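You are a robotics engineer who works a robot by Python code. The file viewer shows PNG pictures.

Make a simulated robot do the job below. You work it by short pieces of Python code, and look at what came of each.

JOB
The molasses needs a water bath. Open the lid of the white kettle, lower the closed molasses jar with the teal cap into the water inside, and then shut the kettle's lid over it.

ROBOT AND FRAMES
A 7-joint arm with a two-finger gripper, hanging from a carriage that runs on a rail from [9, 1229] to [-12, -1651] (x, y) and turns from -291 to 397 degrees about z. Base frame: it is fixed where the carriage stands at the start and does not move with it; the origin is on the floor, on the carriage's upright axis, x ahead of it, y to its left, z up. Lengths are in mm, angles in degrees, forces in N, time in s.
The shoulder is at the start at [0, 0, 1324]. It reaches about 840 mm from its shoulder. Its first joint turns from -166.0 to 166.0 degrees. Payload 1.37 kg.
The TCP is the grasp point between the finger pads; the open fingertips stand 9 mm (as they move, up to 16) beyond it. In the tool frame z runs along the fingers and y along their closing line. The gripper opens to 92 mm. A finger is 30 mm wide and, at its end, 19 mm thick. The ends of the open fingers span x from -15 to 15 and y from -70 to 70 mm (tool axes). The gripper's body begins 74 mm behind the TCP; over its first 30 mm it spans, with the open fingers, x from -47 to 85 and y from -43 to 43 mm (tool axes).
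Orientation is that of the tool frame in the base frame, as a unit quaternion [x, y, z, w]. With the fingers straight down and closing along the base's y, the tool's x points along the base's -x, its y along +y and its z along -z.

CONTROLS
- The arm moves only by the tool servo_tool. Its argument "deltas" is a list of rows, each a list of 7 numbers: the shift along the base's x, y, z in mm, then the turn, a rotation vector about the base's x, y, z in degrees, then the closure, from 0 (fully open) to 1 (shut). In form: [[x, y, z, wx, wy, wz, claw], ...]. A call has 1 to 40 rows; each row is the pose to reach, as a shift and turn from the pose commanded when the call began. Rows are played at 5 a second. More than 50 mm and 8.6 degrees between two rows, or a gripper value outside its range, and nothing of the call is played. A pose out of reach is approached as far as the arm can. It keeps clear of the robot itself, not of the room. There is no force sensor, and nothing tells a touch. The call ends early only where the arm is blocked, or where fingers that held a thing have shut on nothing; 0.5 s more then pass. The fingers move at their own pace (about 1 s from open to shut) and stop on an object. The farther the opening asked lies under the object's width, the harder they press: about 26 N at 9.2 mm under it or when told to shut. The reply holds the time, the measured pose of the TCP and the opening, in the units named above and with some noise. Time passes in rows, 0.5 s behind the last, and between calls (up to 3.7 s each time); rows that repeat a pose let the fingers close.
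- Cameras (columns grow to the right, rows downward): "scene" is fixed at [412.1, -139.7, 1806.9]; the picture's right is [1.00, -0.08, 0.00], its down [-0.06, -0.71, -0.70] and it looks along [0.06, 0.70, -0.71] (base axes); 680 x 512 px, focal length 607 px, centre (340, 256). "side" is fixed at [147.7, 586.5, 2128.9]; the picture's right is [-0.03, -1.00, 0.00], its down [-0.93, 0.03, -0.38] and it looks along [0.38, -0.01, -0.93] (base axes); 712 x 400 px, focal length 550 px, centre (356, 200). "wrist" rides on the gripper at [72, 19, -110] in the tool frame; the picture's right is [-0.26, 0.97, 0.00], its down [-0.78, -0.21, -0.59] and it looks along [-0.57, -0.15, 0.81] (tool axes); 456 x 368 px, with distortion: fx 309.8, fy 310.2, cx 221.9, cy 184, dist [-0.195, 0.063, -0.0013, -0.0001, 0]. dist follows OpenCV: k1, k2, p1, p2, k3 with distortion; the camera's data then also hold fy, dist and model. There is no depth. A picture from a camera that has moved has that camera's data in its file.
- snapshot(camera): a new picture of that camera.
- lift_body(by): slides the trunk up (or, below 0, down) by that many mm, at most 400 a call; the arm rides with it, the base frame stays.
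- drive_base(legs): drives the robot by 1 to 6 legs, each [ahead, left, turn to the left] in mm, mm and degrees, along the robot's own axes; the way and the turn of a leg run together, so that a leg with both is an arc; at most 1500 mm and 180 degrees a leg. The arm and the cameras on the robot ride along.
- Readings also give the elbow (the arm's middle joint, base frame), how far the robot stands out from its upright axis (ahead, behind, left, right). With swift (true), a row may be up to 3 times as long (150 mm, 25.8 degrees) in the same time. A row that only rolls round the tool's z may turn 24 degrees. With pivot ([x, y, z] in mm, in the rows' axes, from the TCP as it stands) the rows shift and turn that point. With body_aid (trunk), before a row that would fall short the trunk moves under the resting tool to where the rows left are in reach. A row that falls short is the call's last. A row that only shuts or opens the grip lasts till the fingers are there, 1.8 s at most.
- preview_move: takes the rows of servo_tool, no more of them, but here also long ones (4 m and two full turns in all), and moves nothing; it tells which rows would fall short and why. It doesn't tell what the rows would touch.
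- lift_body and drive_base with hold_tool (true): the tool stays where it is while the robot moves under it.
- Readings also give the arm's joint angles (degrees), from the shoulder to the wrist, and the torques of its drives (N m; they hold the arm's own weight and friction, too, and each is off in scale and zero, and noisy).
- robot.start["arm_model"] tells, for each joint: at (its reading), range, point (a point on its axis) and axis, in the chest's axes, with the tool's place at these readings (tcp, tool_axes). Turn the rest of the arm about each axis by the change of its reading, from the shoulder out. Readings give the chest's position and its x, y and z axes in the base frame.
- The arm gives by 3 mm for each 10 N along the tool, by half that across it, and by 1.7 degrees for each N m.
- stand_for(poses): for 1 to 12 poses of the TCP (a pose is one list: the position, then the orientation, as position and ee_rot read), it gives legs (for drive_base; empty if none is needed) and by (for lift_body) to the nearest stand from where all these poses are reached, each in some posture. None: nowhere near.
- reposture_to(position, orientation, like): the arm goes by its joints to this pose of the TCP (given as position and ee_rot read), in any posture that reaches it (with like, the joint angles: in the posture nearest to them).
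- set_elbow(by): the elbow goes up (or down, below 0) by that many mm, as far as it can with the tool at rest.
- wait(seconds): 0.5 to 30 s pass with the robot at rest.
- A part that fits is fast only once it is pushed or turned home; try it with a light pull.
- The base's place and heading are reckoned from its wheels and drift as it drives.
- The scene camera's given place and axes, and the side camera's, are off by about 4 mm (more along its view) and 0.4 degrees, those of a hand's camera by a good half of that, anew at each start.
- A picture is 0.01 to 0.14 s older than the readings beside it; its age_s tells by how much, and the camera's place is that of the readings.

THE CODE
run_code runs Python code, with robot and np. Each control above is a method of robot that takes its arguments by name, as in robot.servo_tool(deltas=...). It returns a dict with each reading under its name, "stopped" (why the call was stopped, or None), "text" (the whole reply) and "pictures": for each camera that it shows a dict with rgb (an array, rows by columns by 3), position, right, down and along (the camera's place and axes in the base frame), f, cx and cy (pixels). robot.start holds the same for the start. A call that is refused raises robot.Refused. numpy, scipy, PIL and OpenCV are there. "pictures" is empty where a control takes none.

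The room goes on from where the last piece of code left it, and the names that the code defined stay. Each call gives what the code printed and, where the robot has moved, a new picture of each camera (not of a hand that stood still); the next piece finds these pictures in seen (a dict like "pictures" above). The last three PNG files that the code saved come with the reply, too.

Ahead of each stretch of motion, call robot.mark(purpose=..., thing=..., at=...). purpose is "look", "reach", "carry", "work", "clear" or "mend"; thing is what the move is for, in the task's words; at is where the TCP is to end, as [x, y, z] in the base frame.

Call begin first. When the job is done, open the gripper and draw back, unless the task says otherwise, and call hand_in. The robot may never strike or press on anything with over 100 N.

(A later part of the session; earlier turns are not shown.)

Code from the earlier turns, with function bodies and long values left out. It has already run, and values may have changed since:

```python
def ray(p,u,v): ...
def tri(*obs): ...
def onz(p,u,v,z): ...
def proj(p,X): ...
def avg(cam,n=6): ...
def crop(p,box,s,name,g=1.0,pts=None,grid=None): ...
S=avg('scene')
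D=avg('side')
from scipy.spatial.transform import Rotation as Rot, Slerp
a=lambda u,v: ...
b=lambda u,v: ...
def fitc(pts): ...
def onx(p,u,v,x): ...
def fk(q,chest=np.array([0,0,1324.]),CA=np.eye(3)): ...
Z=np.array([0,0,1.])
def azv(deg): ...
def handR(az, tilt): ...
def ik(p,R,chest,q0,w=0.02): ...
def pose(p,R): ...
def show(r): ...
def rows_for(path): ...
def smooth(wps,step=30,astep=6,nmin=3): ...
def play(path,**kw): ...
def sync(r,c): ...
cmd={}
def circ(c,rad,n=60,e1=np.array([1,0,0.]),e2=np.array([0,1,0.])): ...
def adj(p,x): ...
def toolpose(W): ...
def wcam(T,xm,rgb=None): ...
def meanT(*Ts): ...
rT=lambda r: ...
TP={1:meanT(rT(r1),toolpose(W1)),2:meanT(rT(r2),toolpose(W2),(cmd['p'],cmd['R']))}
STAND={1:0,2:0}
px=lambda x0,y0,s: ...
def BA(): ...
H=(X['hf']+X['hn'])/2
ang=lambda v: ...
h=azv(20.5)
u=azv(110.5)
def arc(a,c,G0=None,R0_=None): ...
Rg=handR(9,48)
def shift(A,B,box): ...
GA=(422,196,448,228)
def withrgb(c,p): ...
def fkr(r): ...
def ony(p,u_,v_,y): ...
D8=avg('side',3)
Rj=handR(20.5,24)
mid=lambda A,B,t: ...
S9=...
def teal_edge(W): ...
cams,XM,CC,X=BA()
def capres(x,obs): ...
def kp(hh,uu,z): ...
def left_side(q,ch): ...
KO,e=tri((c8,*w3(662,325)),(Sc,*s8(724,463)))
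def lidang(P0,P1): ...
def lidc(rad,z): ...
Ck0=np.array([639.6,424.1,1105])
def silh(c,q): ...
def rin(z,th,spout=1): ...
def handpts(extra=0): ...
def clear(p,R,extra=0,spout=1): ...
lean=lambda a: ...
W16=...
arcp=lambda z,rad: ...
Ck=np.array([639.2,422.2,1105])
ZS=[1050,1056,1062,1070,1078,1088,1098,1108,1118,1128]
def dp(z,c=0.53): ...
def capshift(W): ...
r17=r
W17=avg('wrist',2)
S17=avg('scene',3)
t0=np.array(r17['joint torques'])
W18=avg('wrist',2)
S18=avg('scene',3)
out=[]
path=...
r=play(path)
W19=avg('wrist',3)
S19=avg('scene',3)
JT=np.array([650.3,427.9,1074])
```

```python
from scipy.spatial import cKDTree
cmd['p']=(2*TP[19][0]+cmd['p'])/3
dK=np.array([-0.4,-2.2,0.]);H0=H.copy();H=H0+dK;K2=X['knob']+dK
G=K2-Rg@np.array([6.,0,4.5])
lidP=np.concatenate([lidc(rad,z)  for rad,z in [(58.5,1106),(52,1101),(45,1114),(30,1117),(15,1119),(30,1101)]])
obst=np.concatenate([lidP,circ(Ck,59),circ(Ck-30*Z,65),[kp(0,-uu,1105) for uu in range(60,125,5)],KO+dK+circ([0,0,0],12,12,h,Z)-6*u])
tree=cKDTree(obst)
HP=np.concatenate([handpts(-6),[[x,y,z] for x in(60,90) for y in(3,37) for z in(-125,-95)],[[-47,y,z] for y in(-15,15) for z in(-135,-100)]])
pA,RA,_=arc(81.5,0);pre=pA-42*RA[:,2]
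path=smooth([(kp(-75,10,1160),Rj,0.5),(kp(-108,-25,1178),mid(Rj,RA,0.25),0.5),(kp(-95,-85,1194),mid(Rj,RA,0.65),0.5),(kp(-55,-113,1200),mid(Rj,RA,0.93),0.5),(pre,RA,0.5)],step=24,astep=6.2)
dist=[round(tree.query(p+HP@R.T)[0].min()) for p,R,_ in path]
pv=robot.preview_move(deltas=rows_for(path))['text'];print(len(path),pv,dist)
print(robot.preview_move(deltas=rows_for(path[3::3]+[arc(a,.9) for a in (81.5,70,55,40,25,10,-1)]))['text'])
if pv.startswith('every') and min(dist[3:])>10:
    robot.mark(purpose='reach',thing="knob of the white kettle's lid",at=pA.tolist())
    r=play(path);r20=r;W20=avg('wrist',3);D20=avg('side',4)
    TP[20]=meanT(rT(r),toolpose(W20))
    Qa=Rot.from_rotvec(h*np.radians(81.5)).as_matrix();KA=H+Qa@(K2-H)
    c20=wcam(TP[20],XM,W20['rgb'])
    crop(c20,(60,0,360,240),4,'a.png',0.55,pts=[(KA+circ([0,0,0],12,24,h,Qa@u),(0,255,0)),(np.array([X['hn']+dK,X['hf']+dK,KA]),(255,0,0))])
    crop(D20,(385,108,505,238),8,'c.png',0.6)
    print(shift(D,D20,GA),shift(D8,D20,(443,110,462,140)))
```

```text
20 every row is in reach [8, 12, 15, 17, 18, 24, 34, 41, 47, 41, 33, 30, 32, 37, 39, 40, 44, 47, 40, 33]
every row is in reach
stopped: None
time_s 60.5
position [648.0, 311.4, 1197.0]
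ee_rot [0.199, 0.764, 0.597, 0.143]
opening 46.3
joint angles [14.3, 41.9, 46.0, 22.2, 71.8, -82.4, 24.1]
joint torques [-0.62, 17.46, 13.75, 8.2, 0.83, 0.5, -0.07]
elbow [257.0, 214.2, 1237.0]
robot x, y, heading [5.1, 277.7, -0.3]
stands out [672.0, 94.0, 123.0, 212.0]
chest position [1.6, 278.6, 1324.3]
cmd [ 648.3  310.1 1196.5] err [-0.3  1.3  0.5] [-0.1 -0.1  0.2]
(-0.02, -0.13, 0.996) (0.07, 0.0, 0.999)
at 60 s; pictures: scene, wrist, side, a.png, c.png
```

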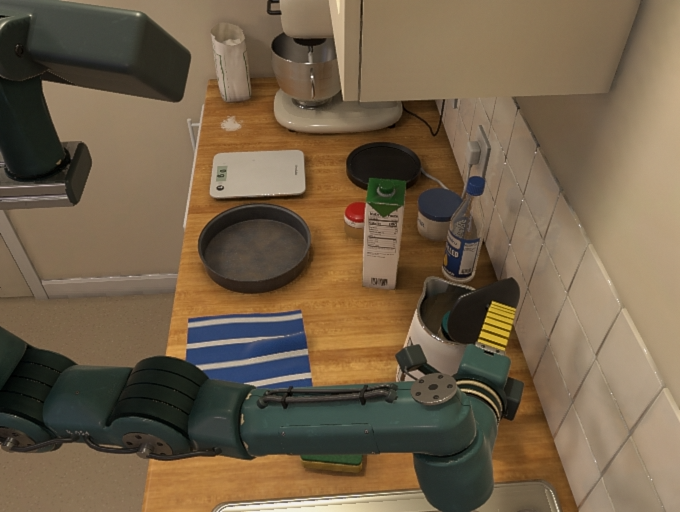

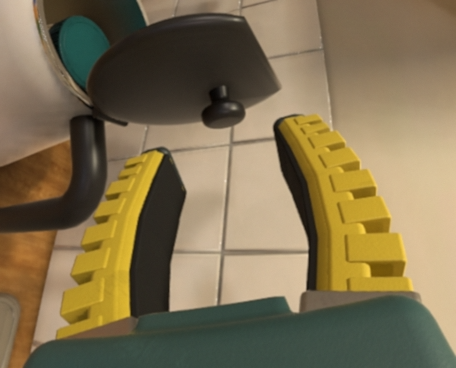

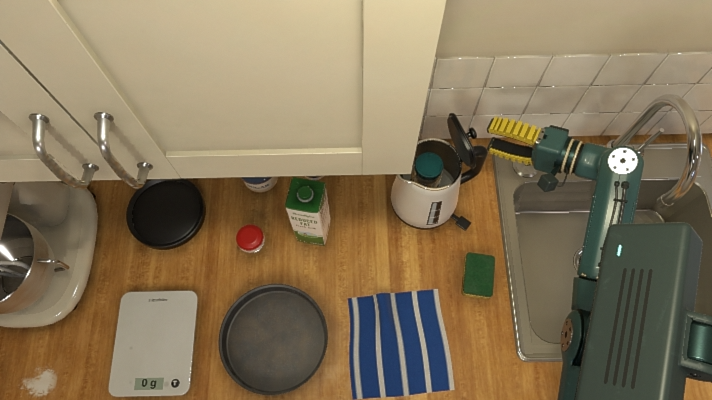

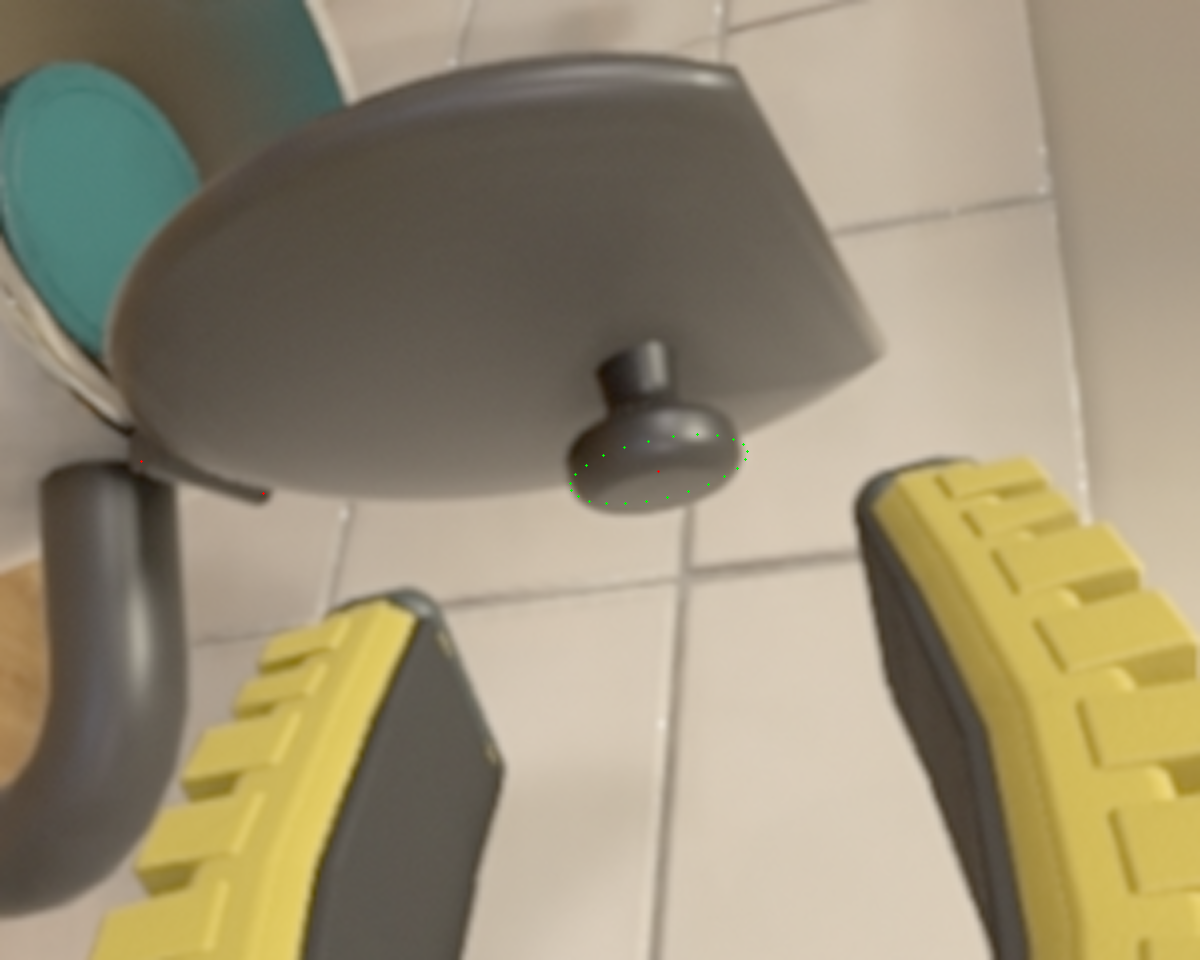

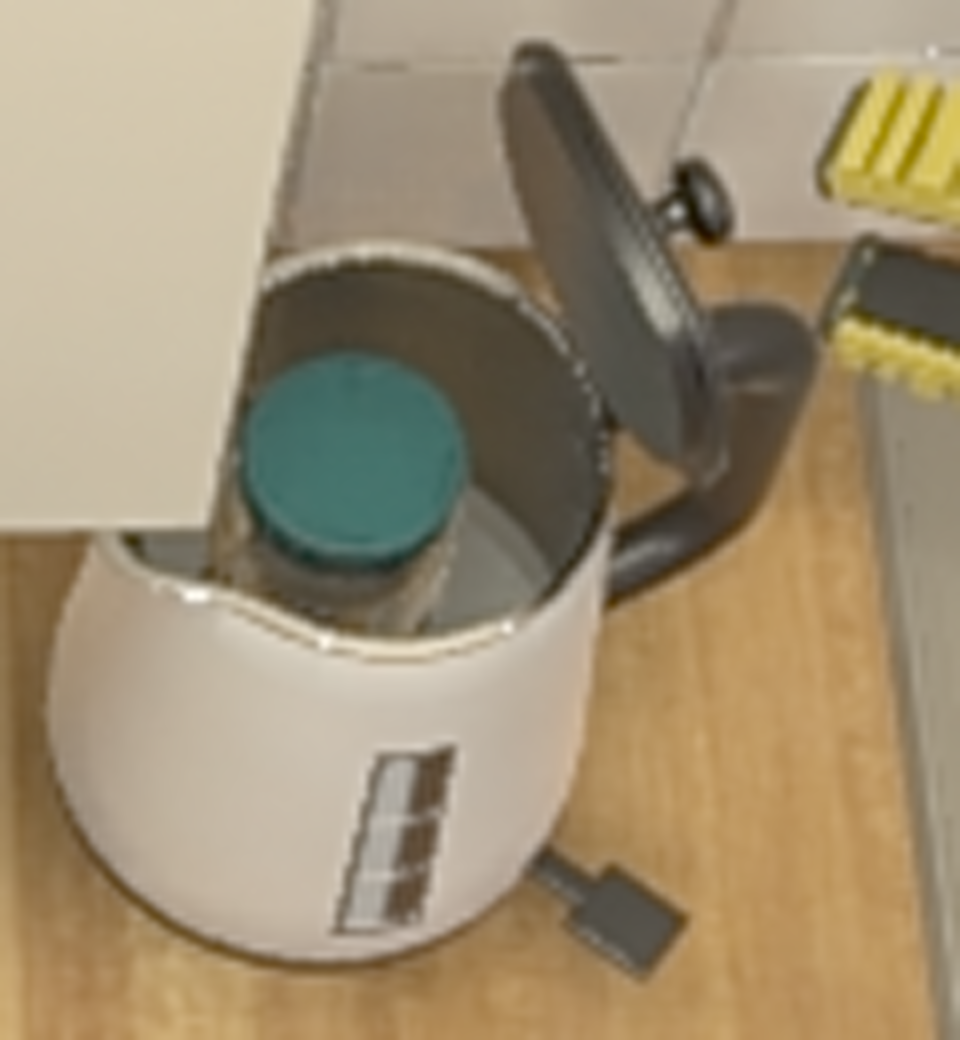

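```python
pA,RA,_=arc(81,0)
robot.mark(purpose='reach',thing="knob of the white kettle's lid",at=pA.tolist())
r=play(smooth([(pA,RA,0.56)],step=13)+[(pA,RA,0.86)]);W21=avg('wrist',1)
crop(W21,(80,20,380,280),3,'b.png',0.6)
if r['stopped'] is None and 16<r['opening']<27:
    robot.mark(purpose='work',thing="lid of the white kettle",at=arc(-1,0)[0].tolist())
    r=play([arc(a,0.86) for a in [79.5,76,71,65,59,53,47,41,35,29,23,17,12,8,4.5,2,0,-1.2]]);r22=r
    W22=avg('wrist',2);S22=avg('scene',3)
    crop(W22,(0,0,400,260),3,'a.png',0.6);crop(S22,(385,245,525,385),7,'c.png',0.6)
    print(shift(S,S22,(395,345,420,392)),shift(S,S22,(470,315,502,360)))
```

```text
stopped: None
time_s 62.9
position [667.2, 346.3, 1186.9]
ee_rot [0.2, 0.766, 0.593, 0.145]
opening 20.2
joint angles [10.2, 45.8, 40.9, 21.2, 70.1, -77.9, 23.3]
joint torques [-1.17, 17.82, 13.55, 7.89, 0.78, 0.49, -0.1]
elbow [265.7, 233.5, 1240.2]
robot x, y, heading [5.1, 277.8, -0.3]
stands out [688.0, 94.0, 123.0, 176.0]
chest position [1.5, 278.6, 1324.3]
cmd [ 667.3  346.6 1186.3] err [-0.1 -0.3  0.6] [-0.2  0.1 -0.1]
stopped: None
time_s 67.1
position [633.0, 434.4, 1136.3]
ee_rot [-0.076, 0.91, 0.02, 0.408]
opening 18.3
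joint angles [-23.0, 18.9, 59.8, 36.7, -12.3, -68.7, 13.0]
joint torques [-0.41, 14.12, 13.47, 7.93, -1.52, 0.38, -0.01]
elbow [198.2, 361.3, 1180.5]
robot x, y, heading [5.1, 277.8, -0.3]
stands out [658.0, 94.0, 234.0, 94.0]
chest position [1.8, 278.8, 1324.3]
cmd [ 634.6  434.  1137.1] err [-1.6  0.4 -0.8] [-0.3  0.  -0.1]
(0.12, 0.17, 0.964) (0.19, 0.32, 0.988)
at 67 s; pictures: scene, wrist, side, b.png, a.png, c.png
```

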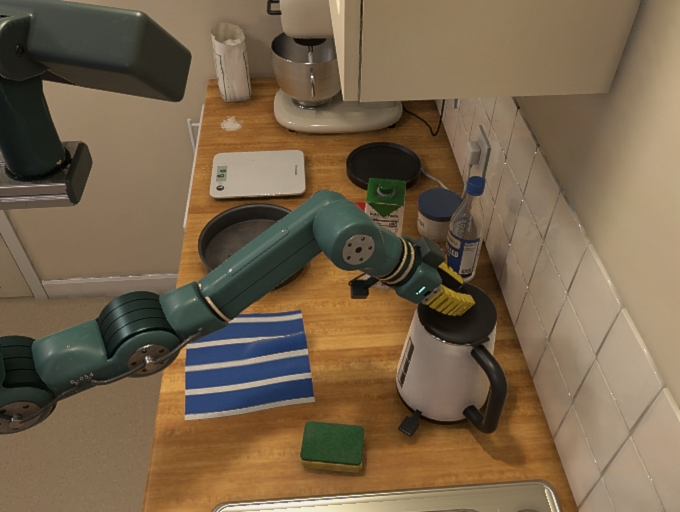

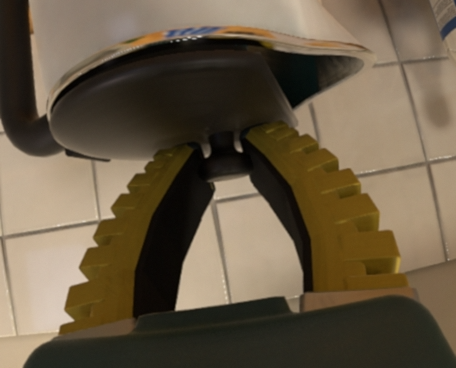

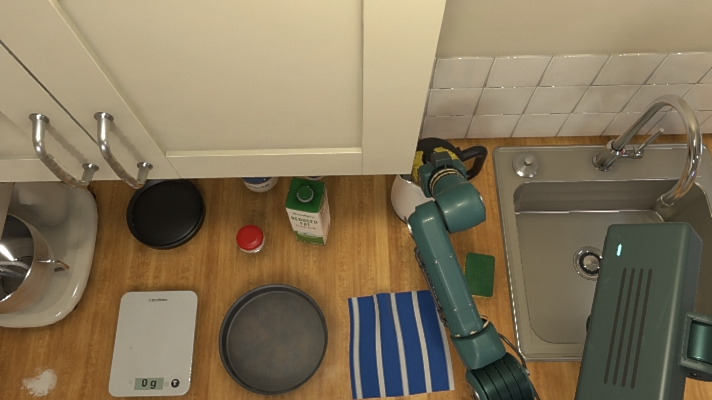

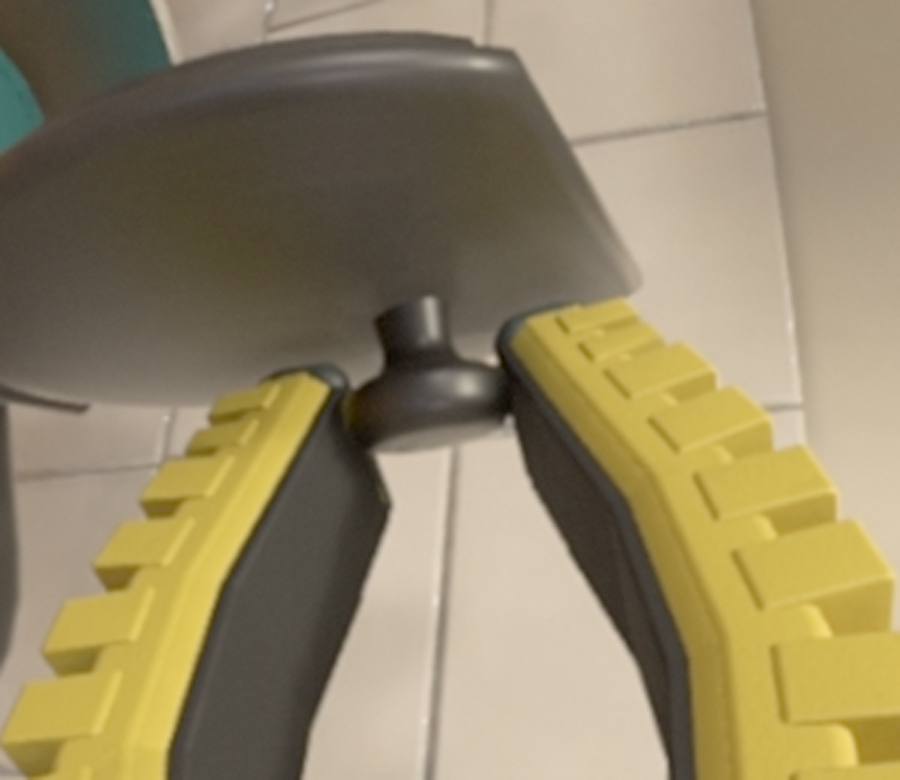

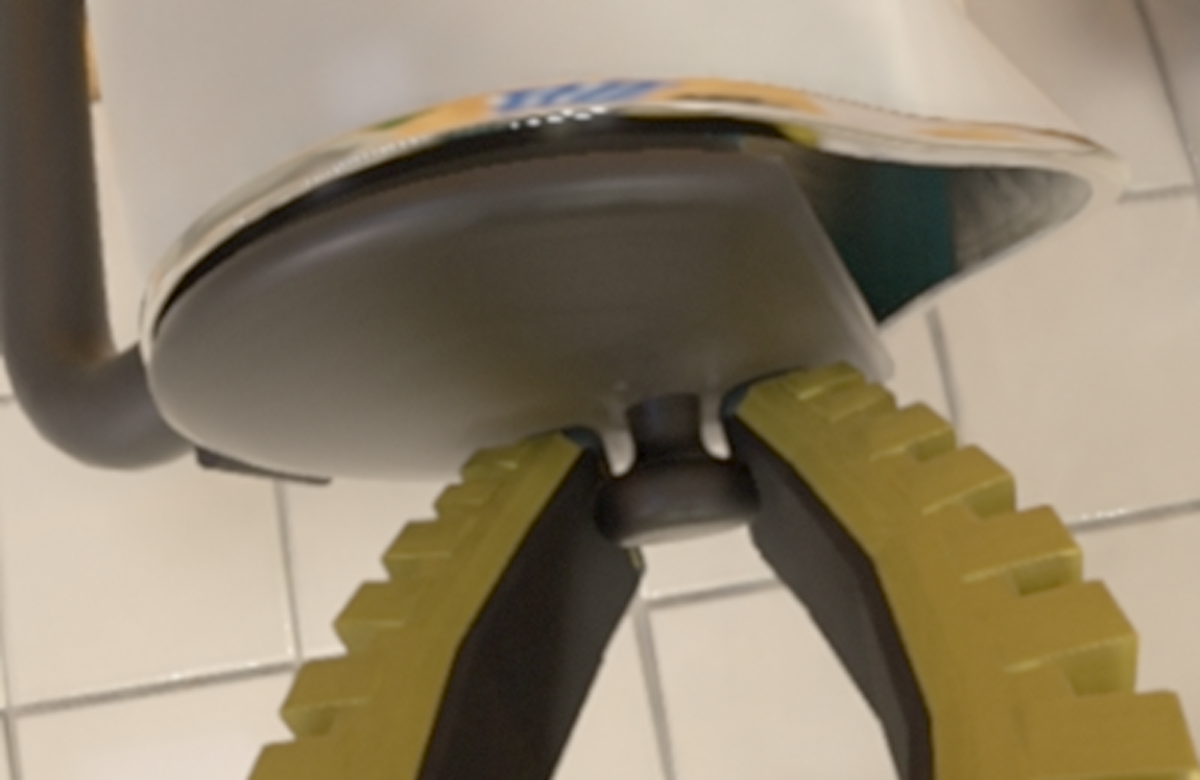

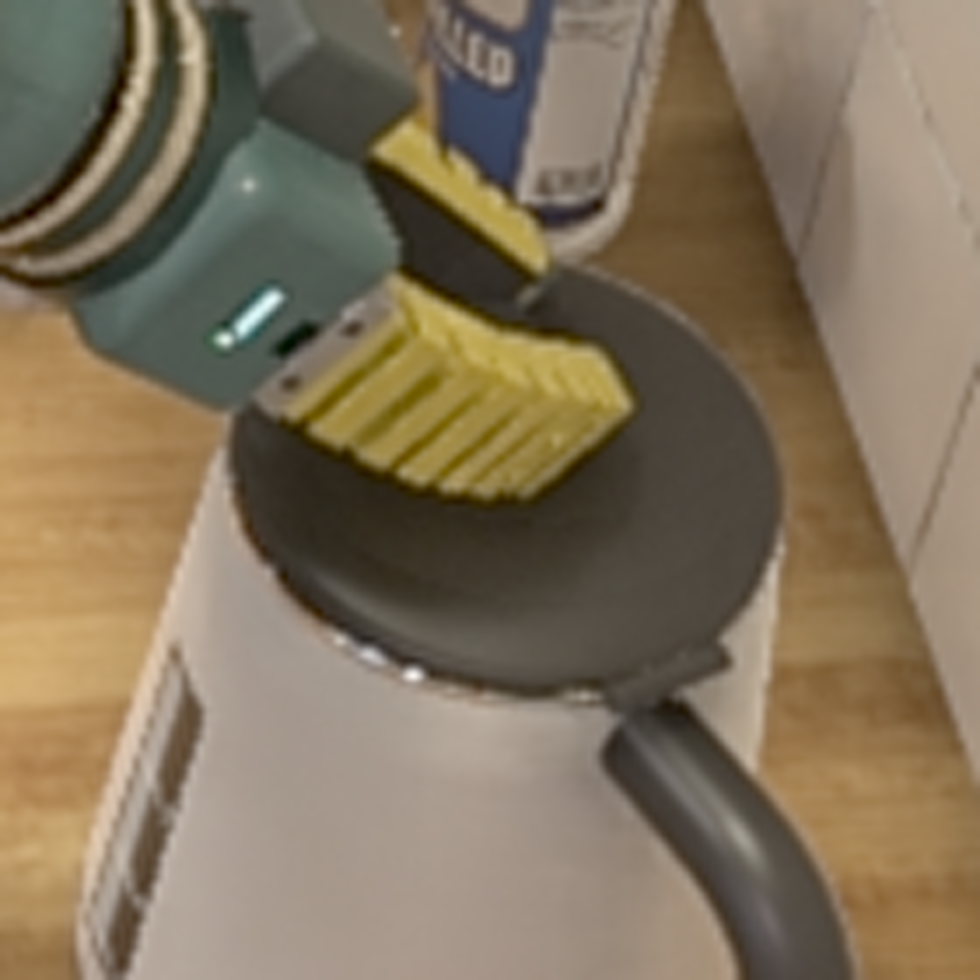

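```python
p1=cmd['p'].copy();R1=cmd['R'].copy()
robot.mark(purpose='work',thing="lid of the white kettle",at=(p1-4.5*Z).tolist())
r=play([(p1-2.5*Z+0.4*u,R1,0.86),(p1-4.5*Z+0.6*u,R1,0.86)]);r23=r
W23=avg('wrist',2);crop(W23,(0,0,400,260),3,'a.png',0.6)
print(np.array(r['joint torques'])-np.array(r22['joint torques']))
```

```text
stopped: None
time_s 67.6
position [635.4, 435.6, 1136.2]
ee_rot [-0.077, 0.908, 0.019, 0.41]
opening 18.3
joint angles [-23.1, 18.5, 59.8, 37.0, -12.6, -68.3, 13.0]
joint torques [-0.42, 12.76, 11.83, 6.86, -1.14, 0.14, 0.08]
elbow [193.9, 361.4, 1180.3]
robot x, y, heading [5.1, 277.8, -0.3]
stands out [658.0, 94.0, 234.0, 94.0]
chest position [1.8, 278.9, 1324.4]
cmd [ 634.4  434.5 1132.6] err [1.  1.1 3.6] [-0.4 -0.3 -0. ]
[-0.  -1.4 -1.6 -1.1  0.4 -0.2  0.1]
at 68 s; pictures: scene, wrist, side, a.png
```

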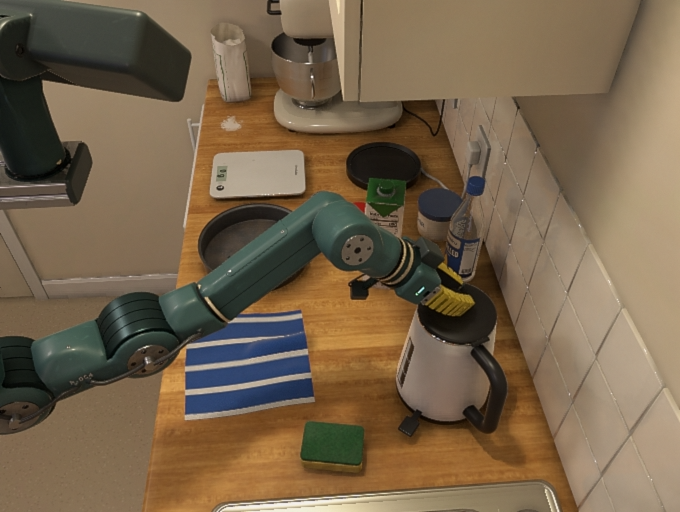

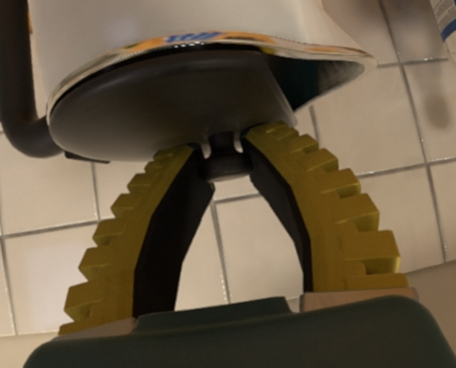

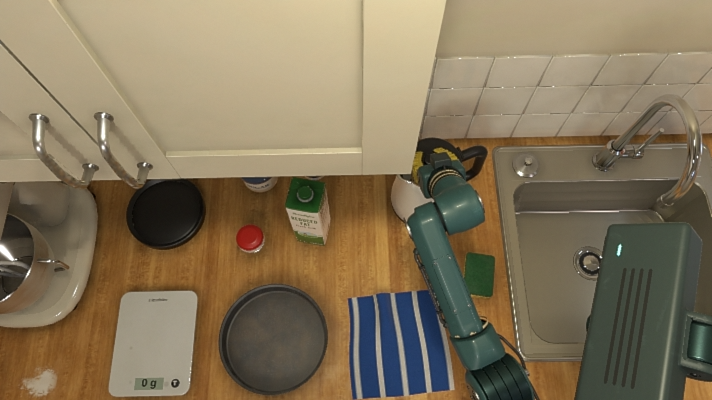

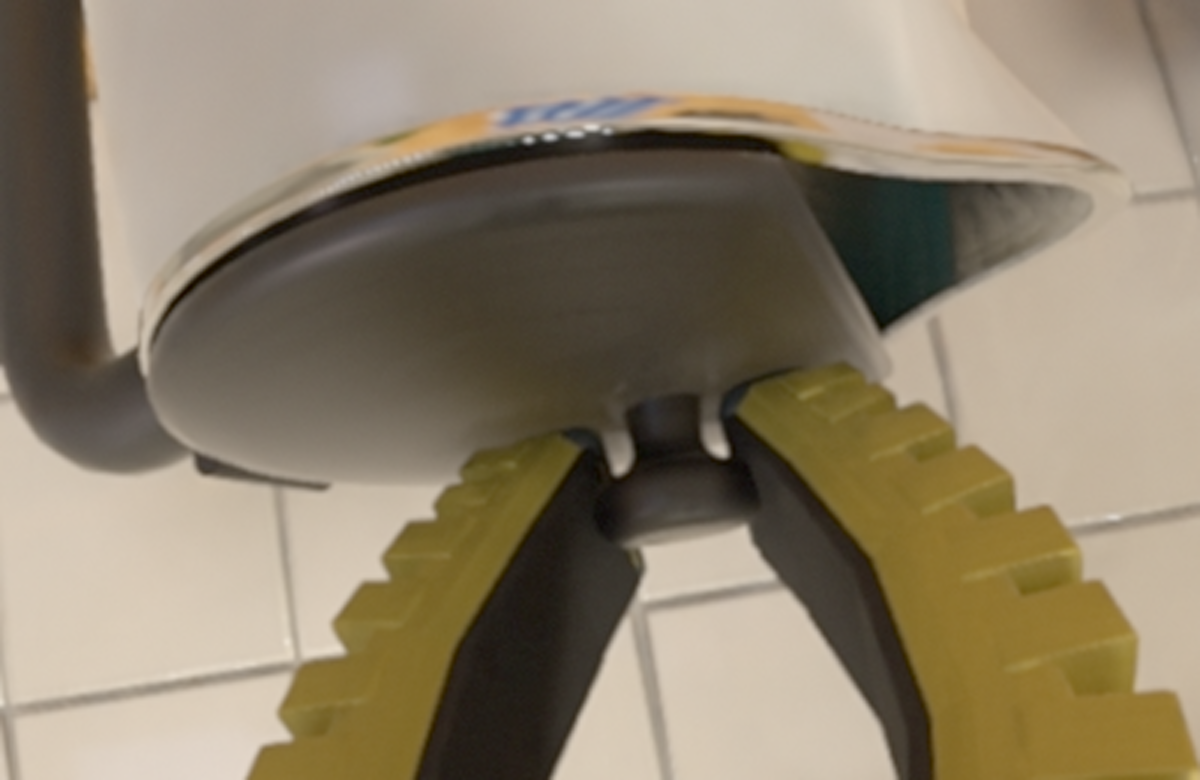

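```python
p2=cmd['p']+2*Z;end=np.array([470,408,1205.])
robot.mark(purpose='clear',thing="lid of the white kettle",at=end.tolist())
sv=dict(cmd);cmd.update(p=p2,c=0.5)
tail=smooth([(p2-50*R1[:,2],R1,0.4),(end,R1,0.0)],step=24);cmd.update(sv)
path=[(p2,R1,0.75),(p2,R1,0.5)]+tail
pv=robot.preview_move(deltas=rows_for(path))['text'];print(pv)
if pv.startswith('every'):
    r=play(path)
    Sf=avg('scene',5);Df=avg('side',5);Wf=avg('wrist',2)
    print('knob',shift(S,Sf,(440,283,470,308)),'lid front',shift(S,Sf,(418,275,470,305)),'body',shift(S,Sf,(395,345,420,392)),'switch',shift(S,Sf,(395,405,425,440)),shift(D,Df,(450,208,476,234)),'lid side',shift(D,Df,(420,140,464,192)))
    both={'rgb':np.concatenate([S['rgb'][265:445,390:515],Sf['rgb'][265:445,390:515]],1)}
    crop(both,(0,0,250,180),5,'a.png',0.6)
    crop({'rgb':np.clip(np.abs(S['rgb']-Sf['rgb'])*4,0,255)},(0,0,680,512),1.5,'b.png')
    crop(Wf,(140,0,340,170),5,'c.png',0.6)
```

```text
every row is in reach
stopped: None
time_s 70.6
position [470.1, 408.0, 1205.2]
ee_rot [-0.078, 0.909, 0.022, 0.409]
opening 91.5
joint angles [-29.9, -18.2, 86.7, 70.0, -16.3, -92.2, 12.6]
joint torques [-0.76, 9.06, 12.4, 6.12, -0.92, 0.82, -0.11]
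elbow [97.3, 333.3, 1150.9]
robot x, y, heading [5.1, 277.8, -0.3]
stands out [495.0, 121.0, 209.0, 98.0]
chest position [2.8, 278.0, 1319.9]
cmd [ 470.  408. 1205.] err [ 0.1 -0.   0.2] [-0.2 -0.1  0.2]
knob (0.25, 0.11, 0.972) lid front (0.27, 0.03, 0.979) body (0.16, 0.15, 0.984) switch (0.02, 0.03, 0.999) (-0.05, -0.07, 0.737) lid side (0.1, -0.21, 0.98)
at 71 s; pictures: scene, wrist, side, a.png, b.png, c.png
```

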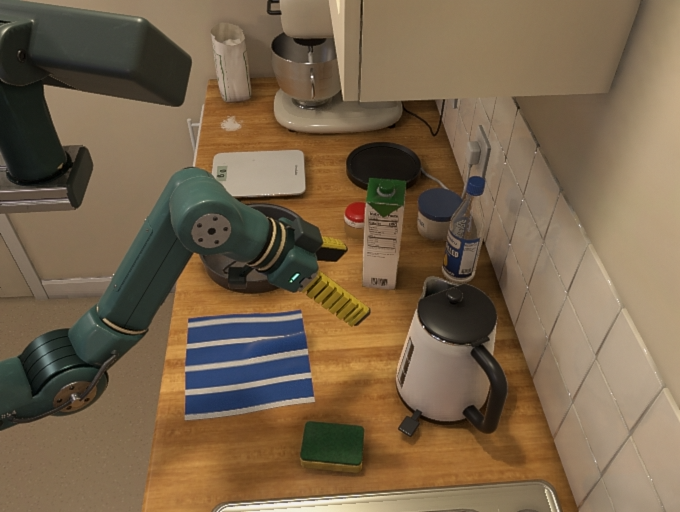

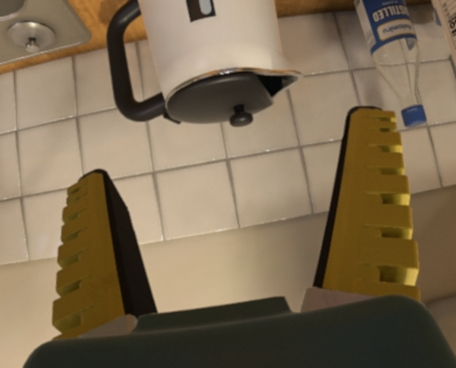

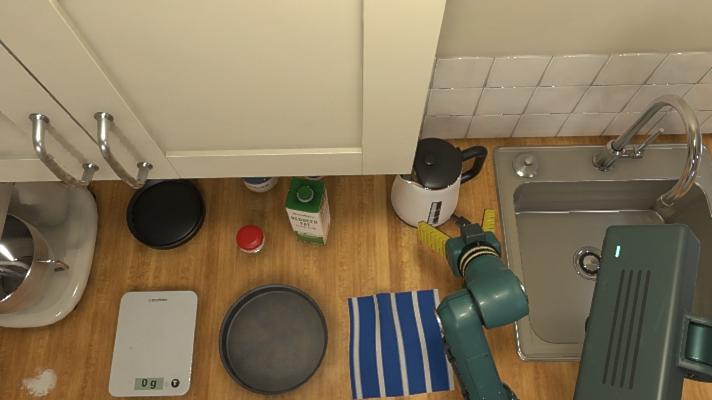

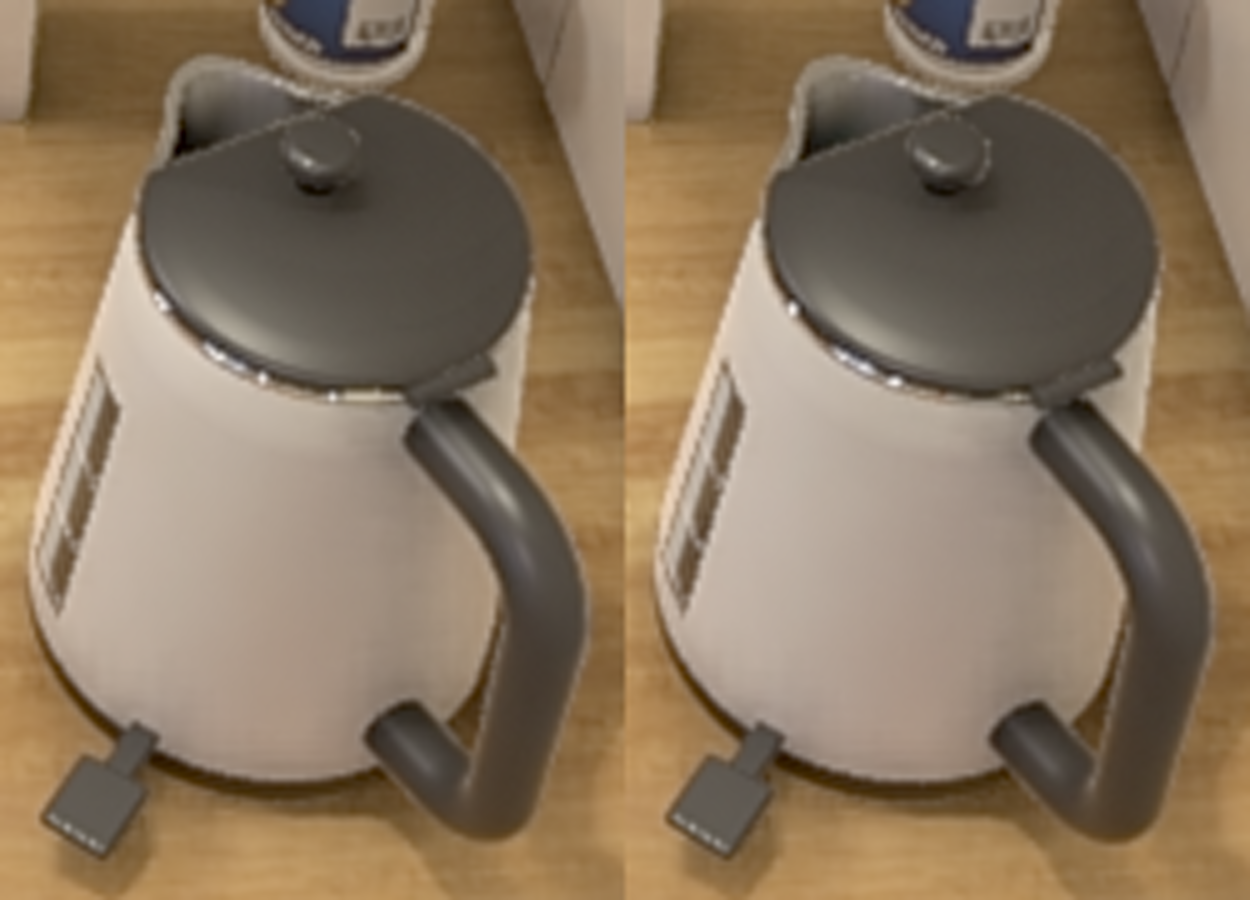

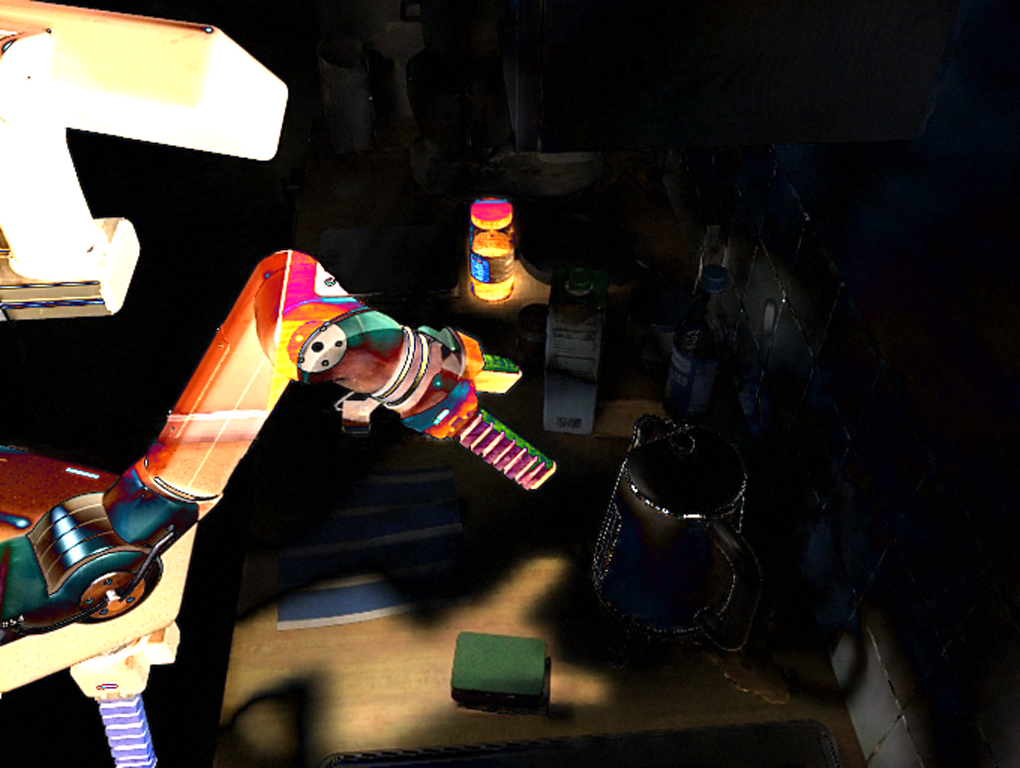

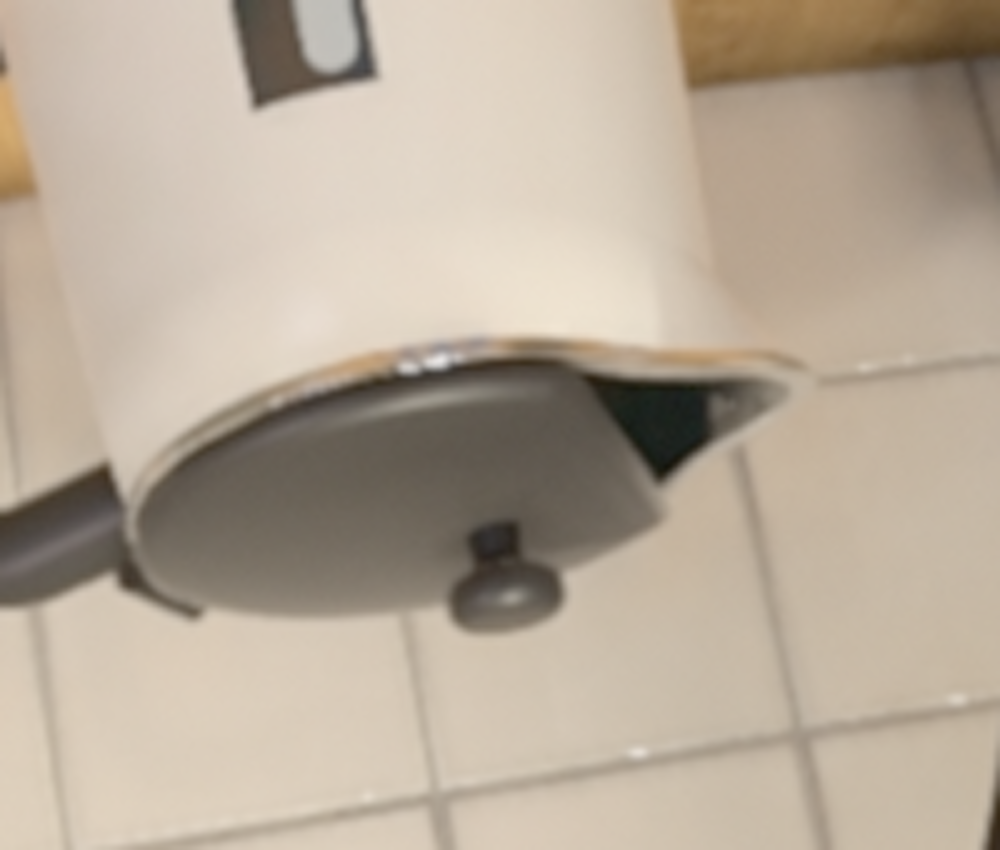

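Request:
hand_in()

```text
Handed in.
```

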